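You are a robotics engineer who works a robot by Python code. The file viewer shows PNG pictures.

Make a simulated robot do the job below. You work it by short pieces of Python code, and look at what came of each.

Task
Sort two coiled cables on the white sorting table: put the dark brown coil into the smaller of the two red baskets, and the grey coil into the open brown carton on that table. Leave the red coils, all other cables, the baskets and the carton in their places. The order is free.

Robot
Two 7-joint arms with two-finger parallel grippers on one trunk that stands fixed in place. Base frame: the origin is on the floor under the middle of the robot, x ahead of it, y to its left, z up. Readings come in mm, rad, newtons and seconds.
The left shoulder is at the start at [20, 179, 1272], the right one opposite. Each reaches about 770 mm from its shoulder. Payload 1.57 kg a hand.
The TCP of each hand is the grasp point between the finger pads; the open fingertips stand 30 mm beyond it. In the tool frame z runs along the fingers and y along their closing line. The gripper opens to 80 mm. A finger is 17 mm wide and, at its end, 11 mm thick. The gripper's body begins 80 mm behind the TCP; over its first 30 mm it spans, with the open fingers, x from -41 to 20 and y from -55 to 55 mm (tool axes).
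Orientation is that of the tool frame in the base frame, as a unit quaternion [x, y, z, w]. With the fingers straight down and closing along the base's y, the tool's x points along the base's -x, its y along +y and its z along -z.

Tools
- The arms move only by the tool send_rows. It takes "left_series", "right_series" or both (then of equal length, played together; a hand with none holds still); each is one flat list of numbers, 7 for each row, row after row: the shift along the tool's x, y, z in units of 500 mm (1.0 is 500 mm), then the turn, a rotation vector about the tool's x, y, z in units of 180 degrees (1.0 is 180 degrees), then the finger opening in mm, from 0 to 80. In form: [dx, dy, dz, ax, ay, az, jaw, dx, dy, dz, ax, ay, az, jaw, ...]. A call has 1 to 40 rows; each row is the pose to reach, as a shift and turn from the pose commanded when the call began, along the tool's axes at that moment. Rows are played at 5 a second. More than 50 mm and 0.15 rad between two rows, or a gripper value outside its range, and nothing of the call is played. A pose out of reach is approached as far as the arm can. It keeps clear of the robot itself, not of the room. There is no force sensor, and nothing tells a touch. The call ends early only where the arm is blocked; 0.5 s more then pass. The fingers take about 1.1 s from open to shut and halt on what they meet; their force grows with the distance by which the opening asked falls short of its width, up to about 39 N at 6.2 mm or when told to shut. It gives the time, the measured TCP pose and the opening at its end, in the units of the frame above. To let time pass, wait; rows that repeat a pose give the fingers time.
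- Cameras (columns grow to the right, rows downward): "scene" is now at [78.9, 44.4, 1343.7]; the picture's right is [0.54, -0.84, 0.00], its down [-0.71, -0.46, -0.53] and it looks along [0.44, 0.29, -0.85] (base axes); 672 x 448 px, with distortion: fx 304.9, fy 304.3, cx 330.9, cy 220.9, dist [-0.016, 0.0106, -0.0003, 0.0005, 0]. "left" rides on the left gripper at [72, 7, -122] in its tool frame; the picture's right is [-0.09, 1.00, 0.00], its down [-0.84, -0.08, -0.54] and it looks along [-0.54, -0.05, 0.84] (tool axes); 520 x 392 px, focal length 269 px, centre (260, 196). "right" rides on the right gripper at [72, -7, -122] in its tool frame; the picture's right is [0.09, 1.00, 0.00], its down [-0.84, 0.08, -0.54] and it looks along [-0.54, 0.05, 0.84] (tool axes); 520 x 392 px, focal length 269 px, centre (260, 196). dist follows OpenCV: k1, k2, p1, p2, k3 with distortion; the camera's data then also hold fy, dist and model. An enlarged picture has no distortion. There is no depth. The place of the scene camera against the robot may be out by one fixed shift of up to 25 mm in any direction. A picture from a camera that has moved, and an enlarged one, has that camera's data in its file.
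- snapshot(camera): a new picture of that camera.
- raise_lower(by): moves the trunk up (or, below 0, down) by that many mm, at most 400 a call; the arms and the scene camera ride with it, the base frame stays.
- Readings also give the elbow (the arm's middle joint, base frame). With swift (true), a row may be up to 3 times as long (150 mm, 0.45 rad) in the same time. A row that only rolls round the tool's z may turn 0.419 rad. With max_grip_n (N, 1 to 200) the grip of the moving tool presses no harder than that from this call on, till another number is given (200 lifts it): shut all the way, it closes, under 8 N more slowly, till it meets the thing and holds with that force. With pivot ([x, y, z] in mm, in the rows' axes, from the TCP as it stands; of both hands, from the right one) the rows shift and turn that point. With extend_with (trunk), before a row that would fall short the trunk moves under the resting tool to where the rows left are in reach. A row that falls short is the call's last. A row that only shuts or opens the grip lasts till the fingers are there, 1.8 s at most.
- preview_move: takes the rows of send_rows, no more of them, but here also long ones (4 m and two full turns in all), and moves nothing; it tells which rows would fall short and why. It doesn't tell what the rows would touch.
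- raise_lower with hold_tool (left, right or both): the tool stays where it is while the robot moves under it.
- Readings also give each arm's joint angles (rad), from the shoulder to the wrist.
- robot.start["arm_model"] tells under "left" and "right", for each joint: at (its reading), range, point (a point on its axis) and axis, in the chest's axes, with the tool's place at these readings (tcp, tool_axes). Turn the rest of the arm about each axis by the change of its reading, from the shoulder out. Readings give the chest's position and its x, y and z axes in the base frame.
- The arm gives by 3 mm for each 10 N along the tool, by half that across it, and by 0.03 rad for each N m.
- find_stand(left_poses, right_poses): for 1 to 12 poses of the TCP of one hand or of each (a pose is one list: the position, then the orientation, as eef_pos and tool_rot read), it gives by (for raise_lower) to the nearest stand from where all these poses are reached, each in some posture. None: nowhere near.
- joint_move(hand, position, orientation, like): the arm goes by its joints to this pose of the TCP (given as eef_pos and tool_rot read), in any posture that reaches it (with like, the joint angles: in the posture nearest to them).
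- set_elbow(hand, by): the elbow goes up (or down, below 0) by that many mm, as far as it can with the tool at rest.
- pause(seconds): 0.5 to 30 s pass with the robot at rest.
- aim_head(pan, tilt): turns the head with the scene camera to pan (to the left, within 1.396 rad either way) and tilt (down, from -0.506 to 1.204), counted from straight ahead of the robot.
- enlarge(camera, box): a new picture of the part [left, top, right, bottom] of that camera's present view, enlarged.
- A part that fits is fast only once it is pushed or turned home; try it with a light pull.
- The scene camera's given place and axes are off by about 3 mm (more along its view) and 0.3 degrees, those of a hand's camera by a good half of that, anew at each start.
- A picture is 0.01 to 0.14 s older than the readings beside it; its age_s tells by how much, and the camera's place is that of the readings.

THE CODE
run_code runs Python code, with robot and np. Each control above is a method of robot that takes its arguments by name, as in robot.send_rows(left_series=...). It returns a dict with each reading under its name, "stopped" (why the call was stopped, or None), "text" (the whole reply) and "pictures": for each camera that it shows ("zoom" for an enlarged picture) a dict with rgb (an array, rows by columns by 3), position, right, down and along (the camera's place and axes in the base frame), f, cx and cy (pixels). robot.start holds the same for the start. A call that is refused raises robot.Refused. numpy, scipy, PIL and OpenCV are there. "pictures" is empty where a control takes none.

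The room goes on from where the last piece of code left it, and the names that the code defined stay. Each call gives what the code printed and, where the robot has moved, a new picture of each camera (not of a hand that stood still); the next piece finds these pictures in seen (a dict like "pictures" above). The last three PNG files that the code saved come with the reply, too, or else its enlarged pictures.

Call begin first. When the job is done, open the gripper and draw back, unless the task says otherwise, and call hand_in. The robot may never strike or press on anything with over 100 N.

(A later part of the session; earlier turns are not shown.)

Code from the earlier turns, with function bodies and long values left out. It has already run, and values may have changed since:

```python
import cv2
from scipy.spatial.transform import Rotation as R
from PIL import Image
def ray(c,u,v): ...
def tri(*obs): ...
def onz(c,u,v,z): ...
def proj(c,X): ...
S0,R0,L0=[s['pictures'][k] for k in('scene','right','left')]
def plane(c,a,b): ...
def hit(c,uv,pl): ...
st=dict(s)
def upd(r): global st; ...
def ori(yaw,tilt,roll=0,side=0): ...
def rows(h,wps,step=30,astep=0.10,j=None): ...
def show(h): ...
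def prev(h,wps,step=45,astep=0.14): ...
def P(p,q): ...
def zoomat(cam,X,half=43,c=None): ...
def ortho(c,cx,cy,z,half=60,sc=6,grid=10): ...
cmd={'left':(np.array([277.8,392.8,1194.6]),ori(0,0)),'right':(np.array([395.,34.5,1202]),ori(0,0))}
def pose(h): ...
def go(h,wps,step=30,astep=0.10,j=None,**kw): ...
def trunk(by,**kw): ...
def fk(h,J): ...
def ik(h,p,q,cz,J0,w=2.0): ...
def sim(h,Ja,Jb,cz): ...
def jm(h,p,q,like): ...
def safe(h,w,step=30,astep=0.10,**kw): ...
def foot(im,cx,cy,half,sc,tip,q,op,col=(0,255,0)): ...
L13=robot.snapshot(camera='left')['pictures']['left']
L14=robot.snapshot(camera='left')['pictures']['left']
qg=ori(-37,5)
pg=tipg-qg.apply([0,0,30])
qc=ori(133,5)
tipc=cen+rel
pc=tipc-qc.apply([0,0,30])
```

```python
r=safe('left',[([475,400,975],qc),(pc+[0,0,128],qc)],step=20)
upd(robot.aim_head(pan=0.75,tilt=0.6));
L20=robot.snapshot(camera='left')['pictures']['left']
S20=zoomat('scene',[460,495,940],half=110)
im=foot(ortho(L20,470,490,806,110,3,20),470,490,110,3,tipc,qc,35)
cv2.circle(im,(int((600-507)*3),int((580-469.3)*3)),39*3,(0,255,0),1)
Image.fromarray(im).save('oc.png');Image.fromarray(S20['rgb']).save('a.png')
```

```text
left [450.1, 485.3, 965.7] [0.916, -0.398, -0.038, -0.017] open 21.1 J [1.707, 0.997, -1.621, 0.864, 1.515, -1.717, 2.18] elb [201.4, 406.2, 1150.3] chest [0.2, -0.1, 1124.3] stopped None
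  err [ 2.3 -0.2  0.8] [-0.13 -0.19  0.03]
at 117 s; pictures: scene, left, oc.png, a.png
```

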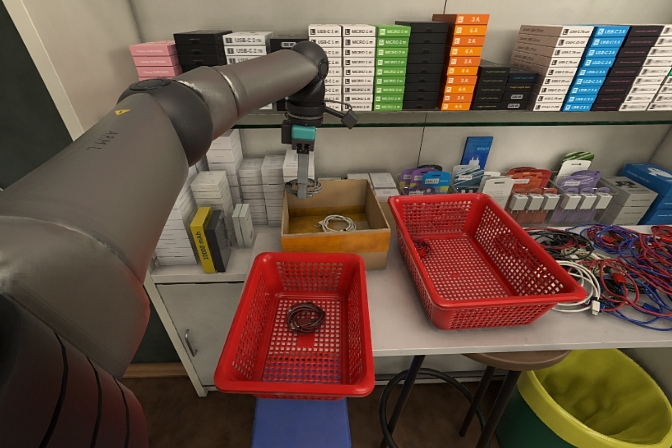

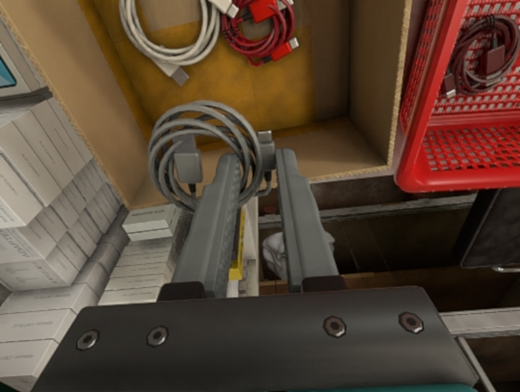

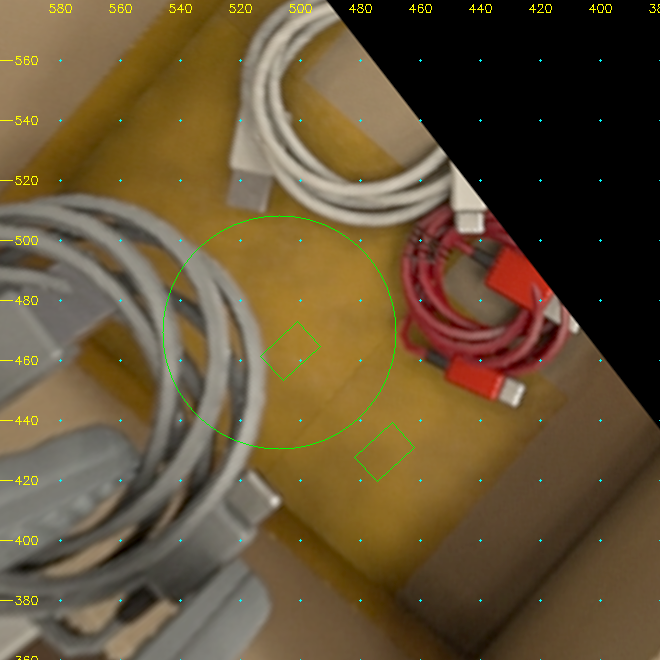

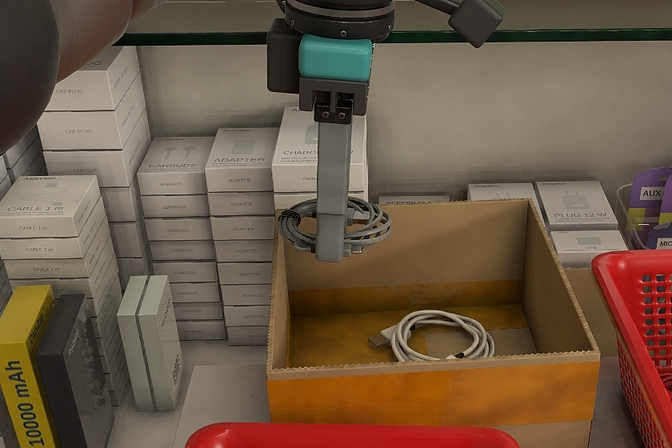

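```python
NL=onz(S20,270,372,906);FL=onz(S20,280,208,906);print(NL,FL)
u=(FL-NL)/np.linalg.norm(FL-NL);nin=np.array([u[1],-u[0],0]);print(u,nin)
pm=np.array(st['left_eef_pos']);qm=R.from_quat(st['left_tool_rot'])
tipm=pm+qm.apply([0,0,30]);print('tip',tipm,proj(S20,tipm),proj(S20,tipm+qm.apply([0,21,0])))
pl=(tipm+u*30,u)
for n,uv in dict(left=(280,220),right=(391,222)).items():
    X=hit(S20,uv,pl);print(n,X,((X-NL)@nin).round(1))
# left cam: rim of left wall, and coil outline
for uv in [(131,208),(250,193),(392,178)]:
    X=onz(L20,*uv,907);print(X,((X-NL)@nin).round(1))
for uv in [(148,155),(200,101),(195,211),(265,133)]:
    X=onz(L20,*uv,tipm[2]+13);print(X,((X-NL)@nin).round(1),((X-NL)@u).round(1))
```

```text
[351.  438.2 906. ] [492.6 597.9 906. ]
[0.66343273 0.74823593 0.        ] [ 0.74823593 -0.66343273  0.        ]
tip [448.06125071 487.26700291 936.00867934] [332.  241.5] [329.6 257.3]
left [442. 533. 938.] 5.2
right [499. 482. 933.] 81.7
[493.6 599.6 907. ] -0.4
[423.7 526.3 907. ] -4.1
[344.5 447.3 907. ] -10.9
[502.1 513.4 949. ] 63.2 156.5
[494.4 470.2 949. ] 86.1 119.1
[461.4 533.5 949. ] 19.4 144.5
[459.2 464.  949. ] 63.8 91.1
at 117 s; pictures: none, as the robot has not moved
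```

```python
pc2=pc+nin*1.5
r=safe('left',[(pc2+[0,0,70],qc)],step=12)
Sx=zoomat('scene',[460,495,900],half=70)
r=safe('left',[(pc2+[0,0,25],qc)],step=12)
Sy=zoomat('scene',[460,495,900],half=70)
L21=robot.snapshot(camera='left')['pictures']['left']
Lz=zoomat('left',[470,495,820],half=140,c=L21)
```

```text
left [448.9, 484.3, 908.6] [0.916, -0.398, -0.038, -0.016] open 21.1 J [1.573, 1.012, -1.607, 0.895, 1.525, -1.595, 2.204] elb [198.5, 411.2, 1121.5] chest [0.2, -0.0, 1124.3] stopped None
  err [-0.1 -0.2  1.7] [-0.24 -0.15  0.03]
left [449.5, 482.9, 863.8] [0.916, -0.398, -0.038, -0.016] open 21.1 J [1.494, 0.998, -1.644, 0.871, 1.559, -1.491, 2.199] elb [201.6, 407.8, 1104.4] chest [-0.2, 0.5, 1123.3] stopped None
  err [ 0.5 -1.6  1.9] [-0.24 -0.15  0.03]
at 119 s; pictures: scene, left, 221_zoom.png, 225_zoom.png, 227_zoom.png
```

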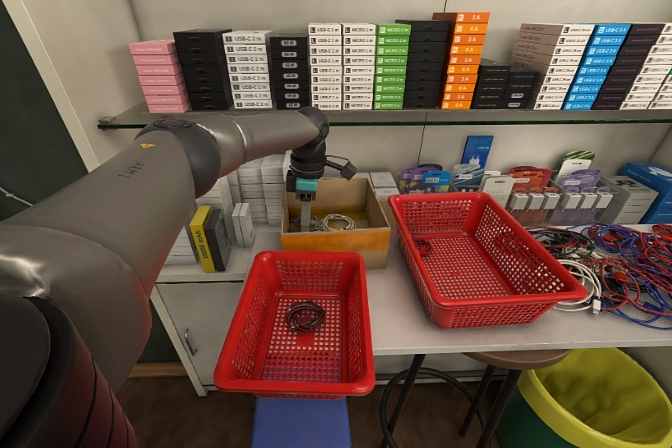

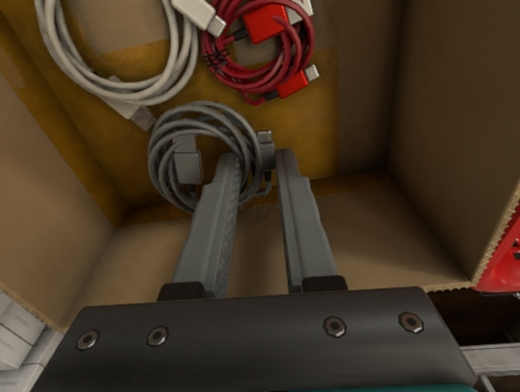

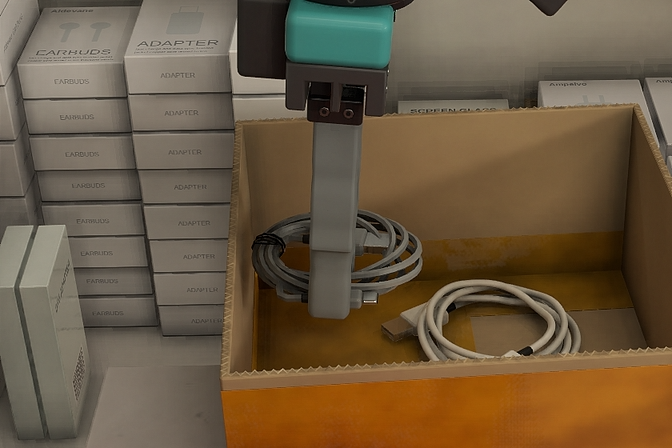

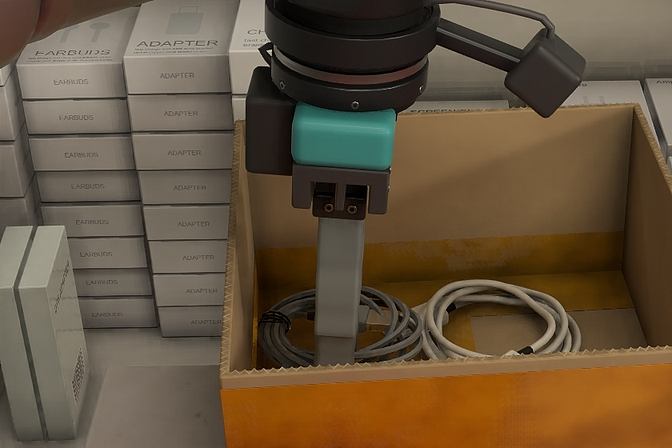

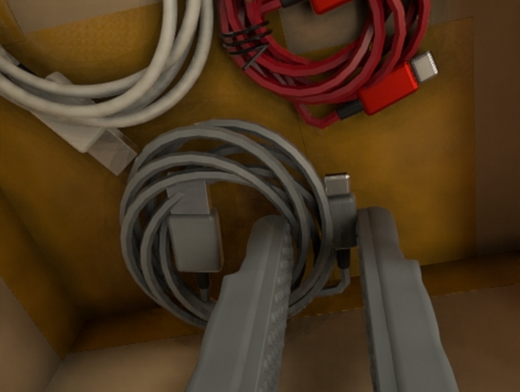

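```python
c14=proj(L14,[444,416,805]);c13=proj(L13,[446,412,805]);print(c13,c14)
print('tape',tri((Lz,471,17),(L14,*c14)),tri((Lz,471,17),(L13,*c13)),tri((Lz,471,17),(L20,310,19)))
Image.fromarray(np.hstack([ortho(c,480,460,806,70,3.2,10) for c in (Lz,L20,L13)])).save('oc.png')
```

```text
[277.3 174.8] [205.6 167.2]
tape (array([447.2, 413.8, 807.8]), [3.1, 3.1]) (array([445.9, 411.7, 794.1]), [0.1, 0.1]) (array([451.7, 410.2, 813.7]), [2.3, 2.3])
at 119 s; pictures: oc.png
```

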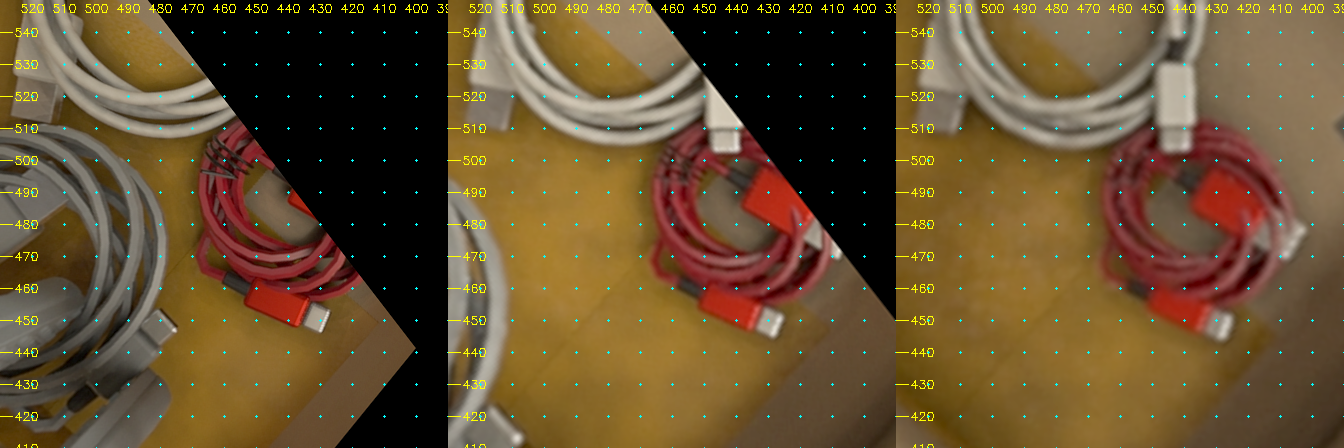

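```python
for dz in (12,6,2.5):
    r=go('left',[(pc2+[0,0,dz],qc)],step=5)
    if np.array(st['left_eef_pos'])[2]-(pc2[2]+dz)>3.5: break
Sy=zoomat('scene',[460,495,900],half=70)
Lz2=zoomat('left',[470,495,820],half=140)
```

```text
left [447.6, 483.9, 851.2] [0.916, -0.398, -0.039, -0.017] open 21.1 J [1.461, 0.984, -1.662, 0.85, 1.574, -1.445, 2.192] elb [202.0, 407.7, 1103.8] chest [-0.0, -0.3, 1127.7] stopped None
  err [-1.4 -0.6  2.3] [-0.08 -0.09  0.03]
left [449.2, 484.0, 845.2] [0.916, -0.398, -0.038, -0.017] open 21.1 J [1.449, 0.981, -1.66, 0.841, 1.576, -1.435, 2.189] elb [201.2, 405.5, 1103.4] chest [-0.1, -0.3, 1127.6] stopped None
  err [ 0.2 -0.5  2.3] [-0.13 -0.19  0.03]
left [449.2, 485.5, 841.4] [0.916, -0.398, -0.039, -0.017] open 21.1 J [1.44, 0.977, -1.658, 0.834, 1.578, -1.428, 2.187] elb [203.8, 405.4, 1103.4] chest [-0.0, -0.2, 1127.6] stopped None
  err [0.2 1.  2. ] [-0.08 -0.09  0.03]
at 121 s; pictures: scene, left, 233_zoom.png, 235_zoom.png
```

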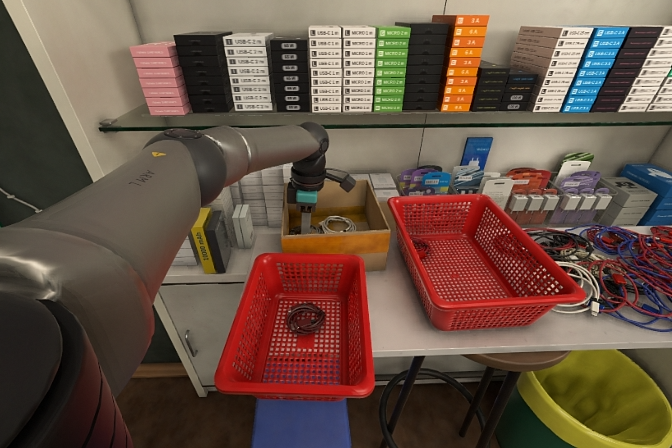

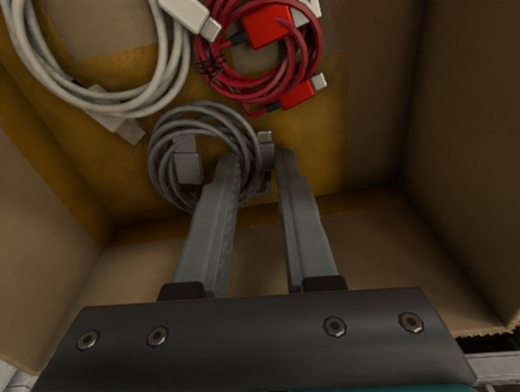

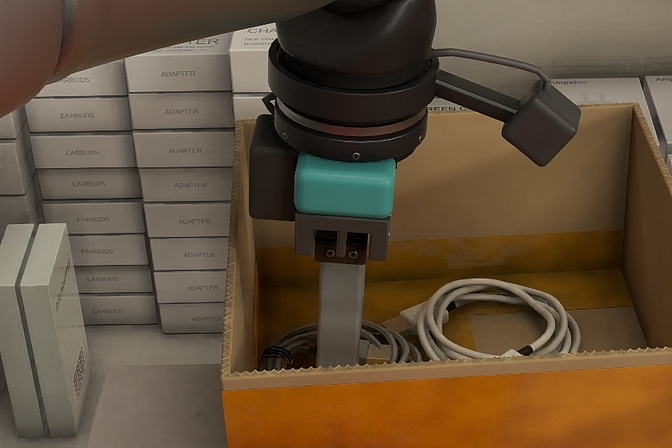

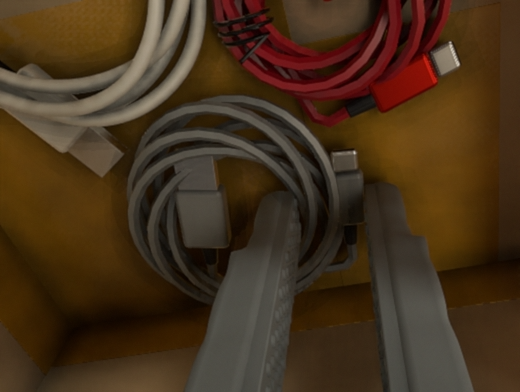

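```python
r=go('left',[(pc2+[0,0,0.3],qc)],step=5)
r=go('left',[(cmd['left'][0],qc)],j=34)
upd(robot.pause(seconds=0.7))
Lz3=zoomat('left',[470,495,820],half=140)
r=safe('left',[(pc2+[0,0,35],qc)],step=7)
Lz4=zoomat('left',[470,495,820],half=140)
```

```text
left [449.9, 483.9, 838.8] [0.916, -0.398, -0.039, -0.017] open 21.1 J [1.433, 0.974, -1.656, 0.829, 1.578, -1.422, 2.185] elb [205.9, 402.1, 1099.6] chest [-0.2, -0.4, 1127.6] stopped None
  err [ 0.9 -0.6  1.6] [-0.08 -0.09  0.03]
left [449.9, 483.8, 838.7] [0.916, -0.398, -0.039, -0.017] open 34.1 J [1.433, 0.974, -1.656, 0.831, 1.578, -1.422, 2.187] elb [205.9, 402.1, 1099.6] chest [-0.1, -0.3, 1127.6] stopped None
  err [ 0.9 -0.7  1.5] [-0.08 -0.09  0.03]
left [448.5, 483.8, 873.4] [0.917, -0.398, -0.039, -0.017] open 34.1 J [1.503, 1.005, -1.637, 0.88, 1.552, -1.504, 2.203] elb [198.0, 409.4, 1112.2] chest [-0.1, -0.3, 1127.6] stopped None
  err [-0.5 -0.7  1.5] [-0.09 -0.09  0.08]
at 125 s; pictures: scene, left, 241_zoom.png, 245_zoom.png
```

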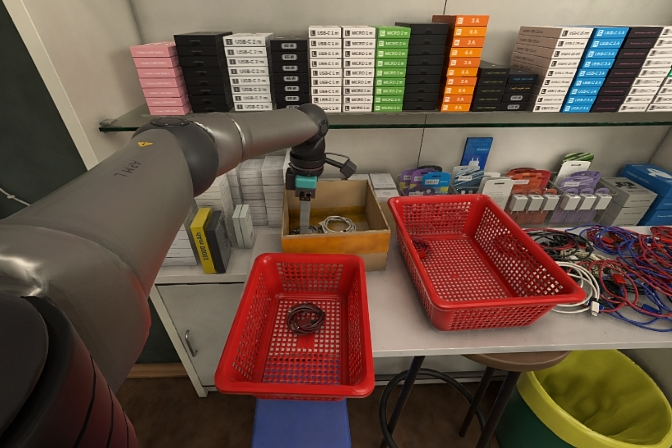

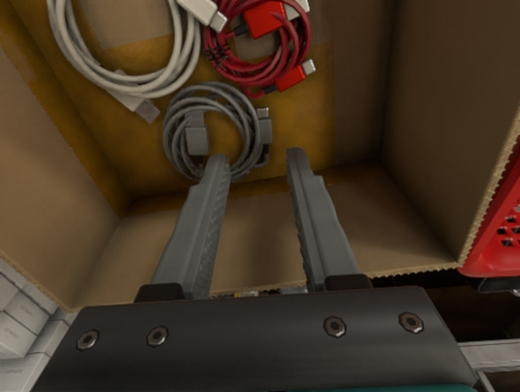

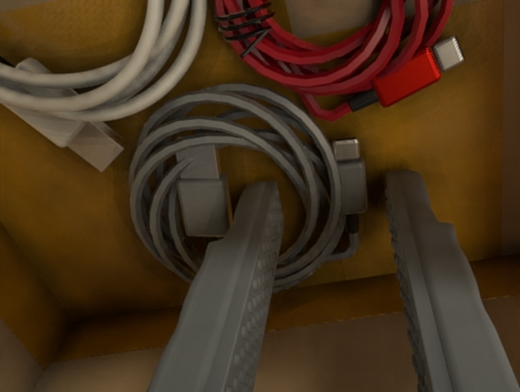

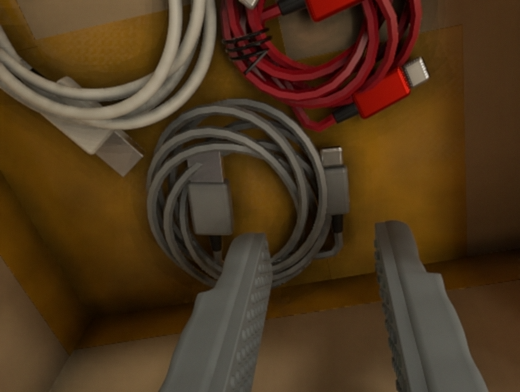

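```python
r=safe('left',[(pc2+[-4,-8,135],qc),([390,390,1030],ori(110,0))],step=22)
r=trunk(165)
r=safe('left',[([340,380,1195],ori(10,0))],j=80,astep=0.12)
r=safe('right',[([400,-150,1260],ori(0,0))],j=80)
upd(robot.aim_head(pan=0.572,tilt=1.014));
SE=robot.snapshot(camera='scene')['pictures']['scene']
LE=robot.snapshot(camera='left')['pictures']['left']
LEz=zoomat('left',[470,440,830],half=100,c=LE)
a=ortho(S0,520,220,860,520,0.65,0);b=ortho(SE,520,220,860,520,0.65,0)
Image.fromarray(np.hstack([a,b])).save('cmp.png')
Image.fromarray(np.hstack([S0['rgb'],SE['rgb']])).save('cmp2.png')
Image.fromarray(LEz['rgb']).save('a.png')
print(SE['position'],S0['position'])
```

```text
left [389.6, 388.8, 1030.4] [0.82, -0.573, 0.0, 0.0] open 34.1 J [1.803, 1.241, -1.492, 1.553, 1.644, -1.869, 2.251] elb [138.6, 444.3, 1159.4] chest [1.2, -0.4, 1129.4] stopped None
  err [-0.4 -1.2  0.4] [-0.   -0.    0.11]
left [390.5, 389.0, 1194.1] [0.82, -0.573, 0.0, -0.001] open 34.1 J [1.845, 1.239, -1.539, 1.552, 1.655, -1.861, 2.25] elb [137.9, 442.4, 1328.7] chest [-0.1, -0.6, 1291.5] stopped None
  err [ 0.5 -1.  -0.9]
right [472.7, -91.4, 1287.6] [-0.221, 0.975, -0.001, 0.001] open 4.8 J [2.047, 0.356, -1.667, 1.114, -1.197, 1.829, -2.8] elb [273.7, -256.5, 1417.5] chest [-0.1, -0.6, 1291.5] stopped None
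  err [ 2.7 -1.4 -2.4]
left [338.5, 381.7, 1195.5] [-0.087, 0.996, 0.002, 0.0] open 79.8 J [1.815, 1.388, -1.464, 1.794, 1.693, -1.901, 0.604] elb [98.1, 460.6, 1316.8] chest [-0.8, 0.3, 1292.5] stopped None
  err [-1.5  1.7  0.5] [ 0.23  0.02 -0.02]
right [405.4, -151.2, 1257.6] [-0.003, 1.0, 0.001, 0.004] open 79.8 J [2.087, 0.717, -1.695, 1.655, -1.169, 1.747, -2.199] elb [230.9, -346.6, 1409.3] chest [-0.4, 0.3, 1292.5] stopped None
  err [ 5.4 -1.2 -2.4] [ 0.11 -0.46  0.34]
clock: 134.8
left_eef_pos: [338.4, 381.6, 1195.2]
left_tool_rot: [-0.087, 0.996, 0.002, -0.001]
left_opening: 79.8
left_joint angles: [1.815, 1.388, -1.466, 1.796, 1.695, -1.901, 0.607]
left_elbow: [98.1, 460.6, 1316.8]
right_eef_pos: [405.4, -151.2, 1257.6]
right_tool_rot: [-0.003, 1.0, 0.001, 0.004]
right_opening: 79.8
right_joint angles: [2.087, 0.717, -1.695, 1.655, -1.169, 1.747, -2.199]
right_elbow: [230.9, -346.6, 1409.3]
right joints allow a turn about the tool's z of: [5.411, -0.873]
trunk travel left (down, up): [-346.0, 224.0]
chest position: [-0.4, 0.3, 1292.5]
chest axes: [[1.0, 0.0, -0.0001], [0.0, 1.0, -0.0001], [0.0001, 0.0001, 1.0]]
head pan, tilt: [0.75, 0.599]
[  79.1   44.6 1365.2] [  78.9   44.4 1343.7]
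at 136 s; pictures: scene, right, left, cmp.png, cmp2.png, a.png
```

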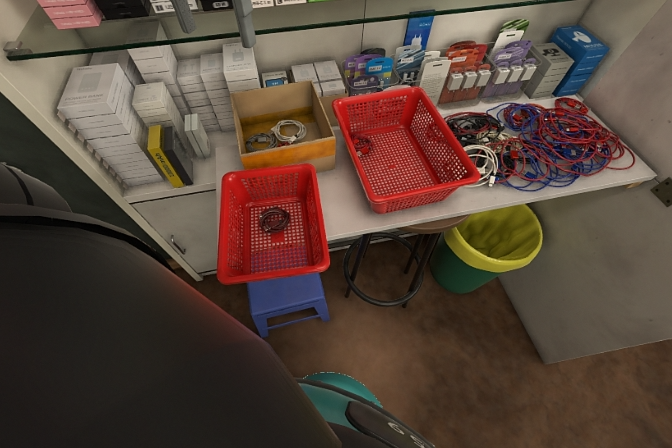

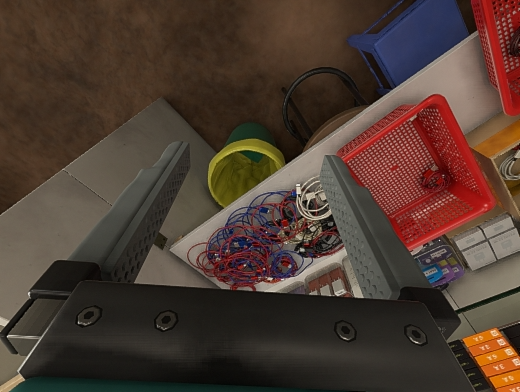

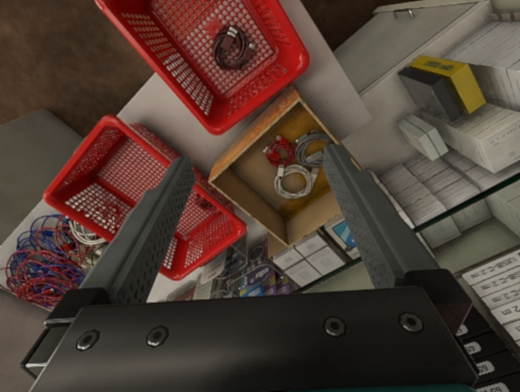

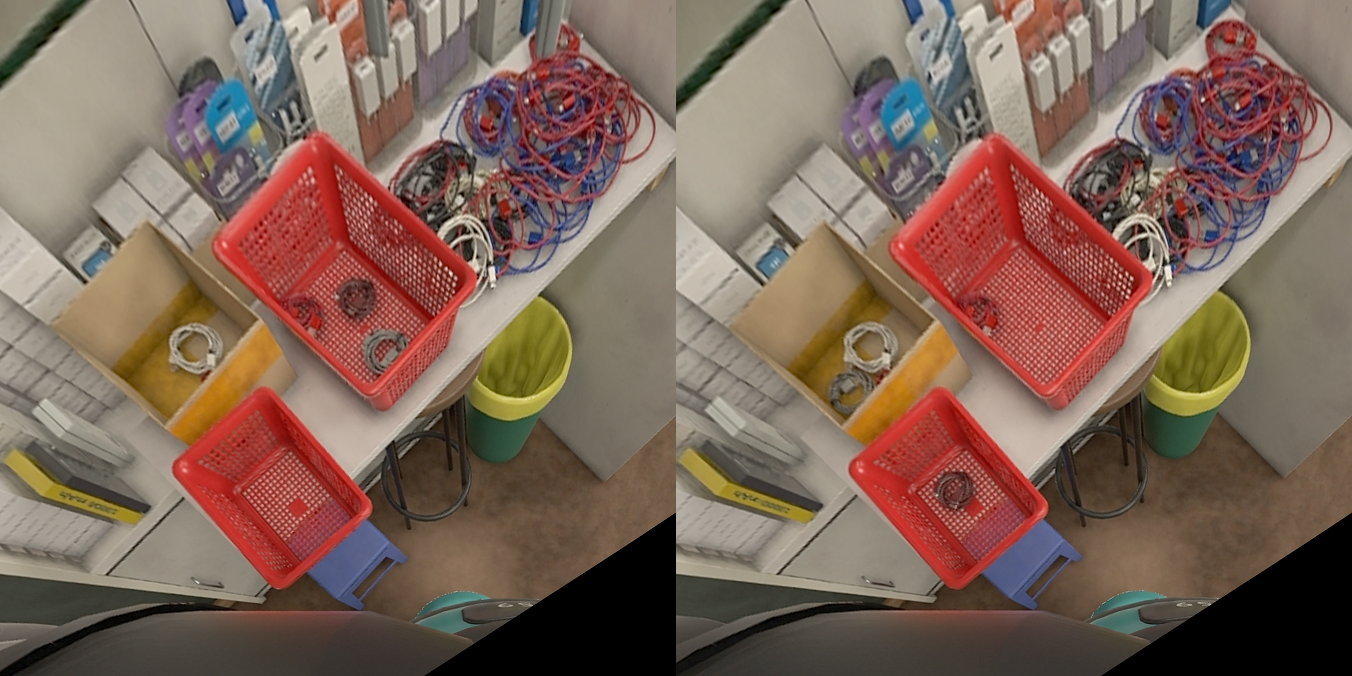

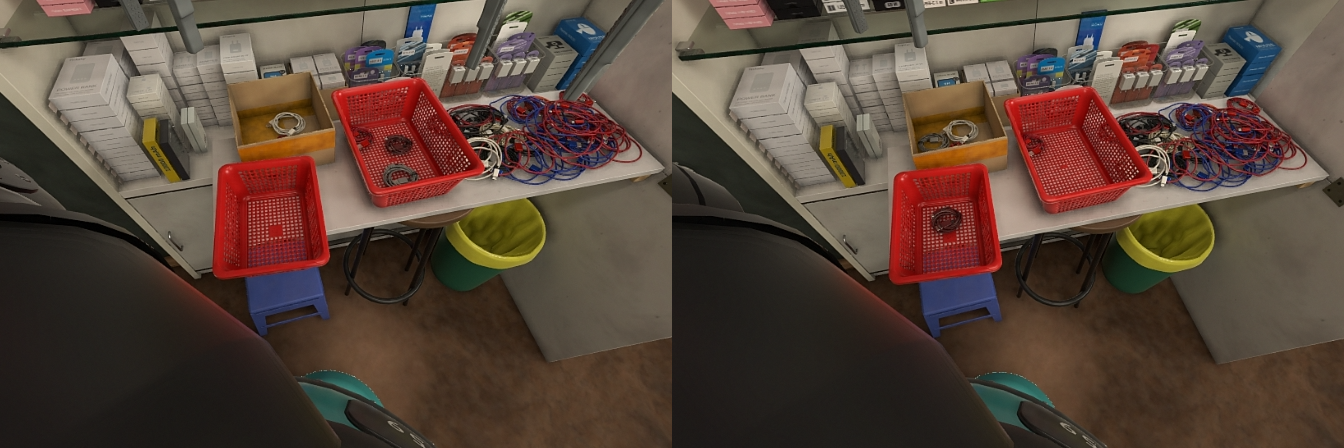

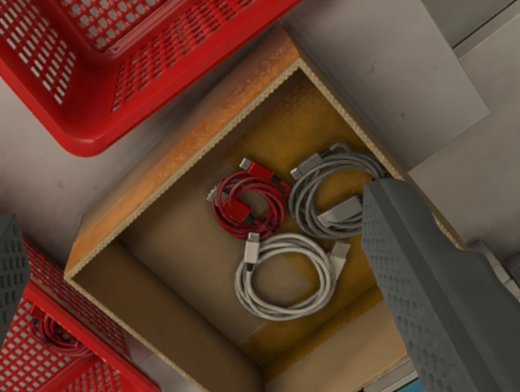

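Request:
hand_in()

```text
Handed in.
```

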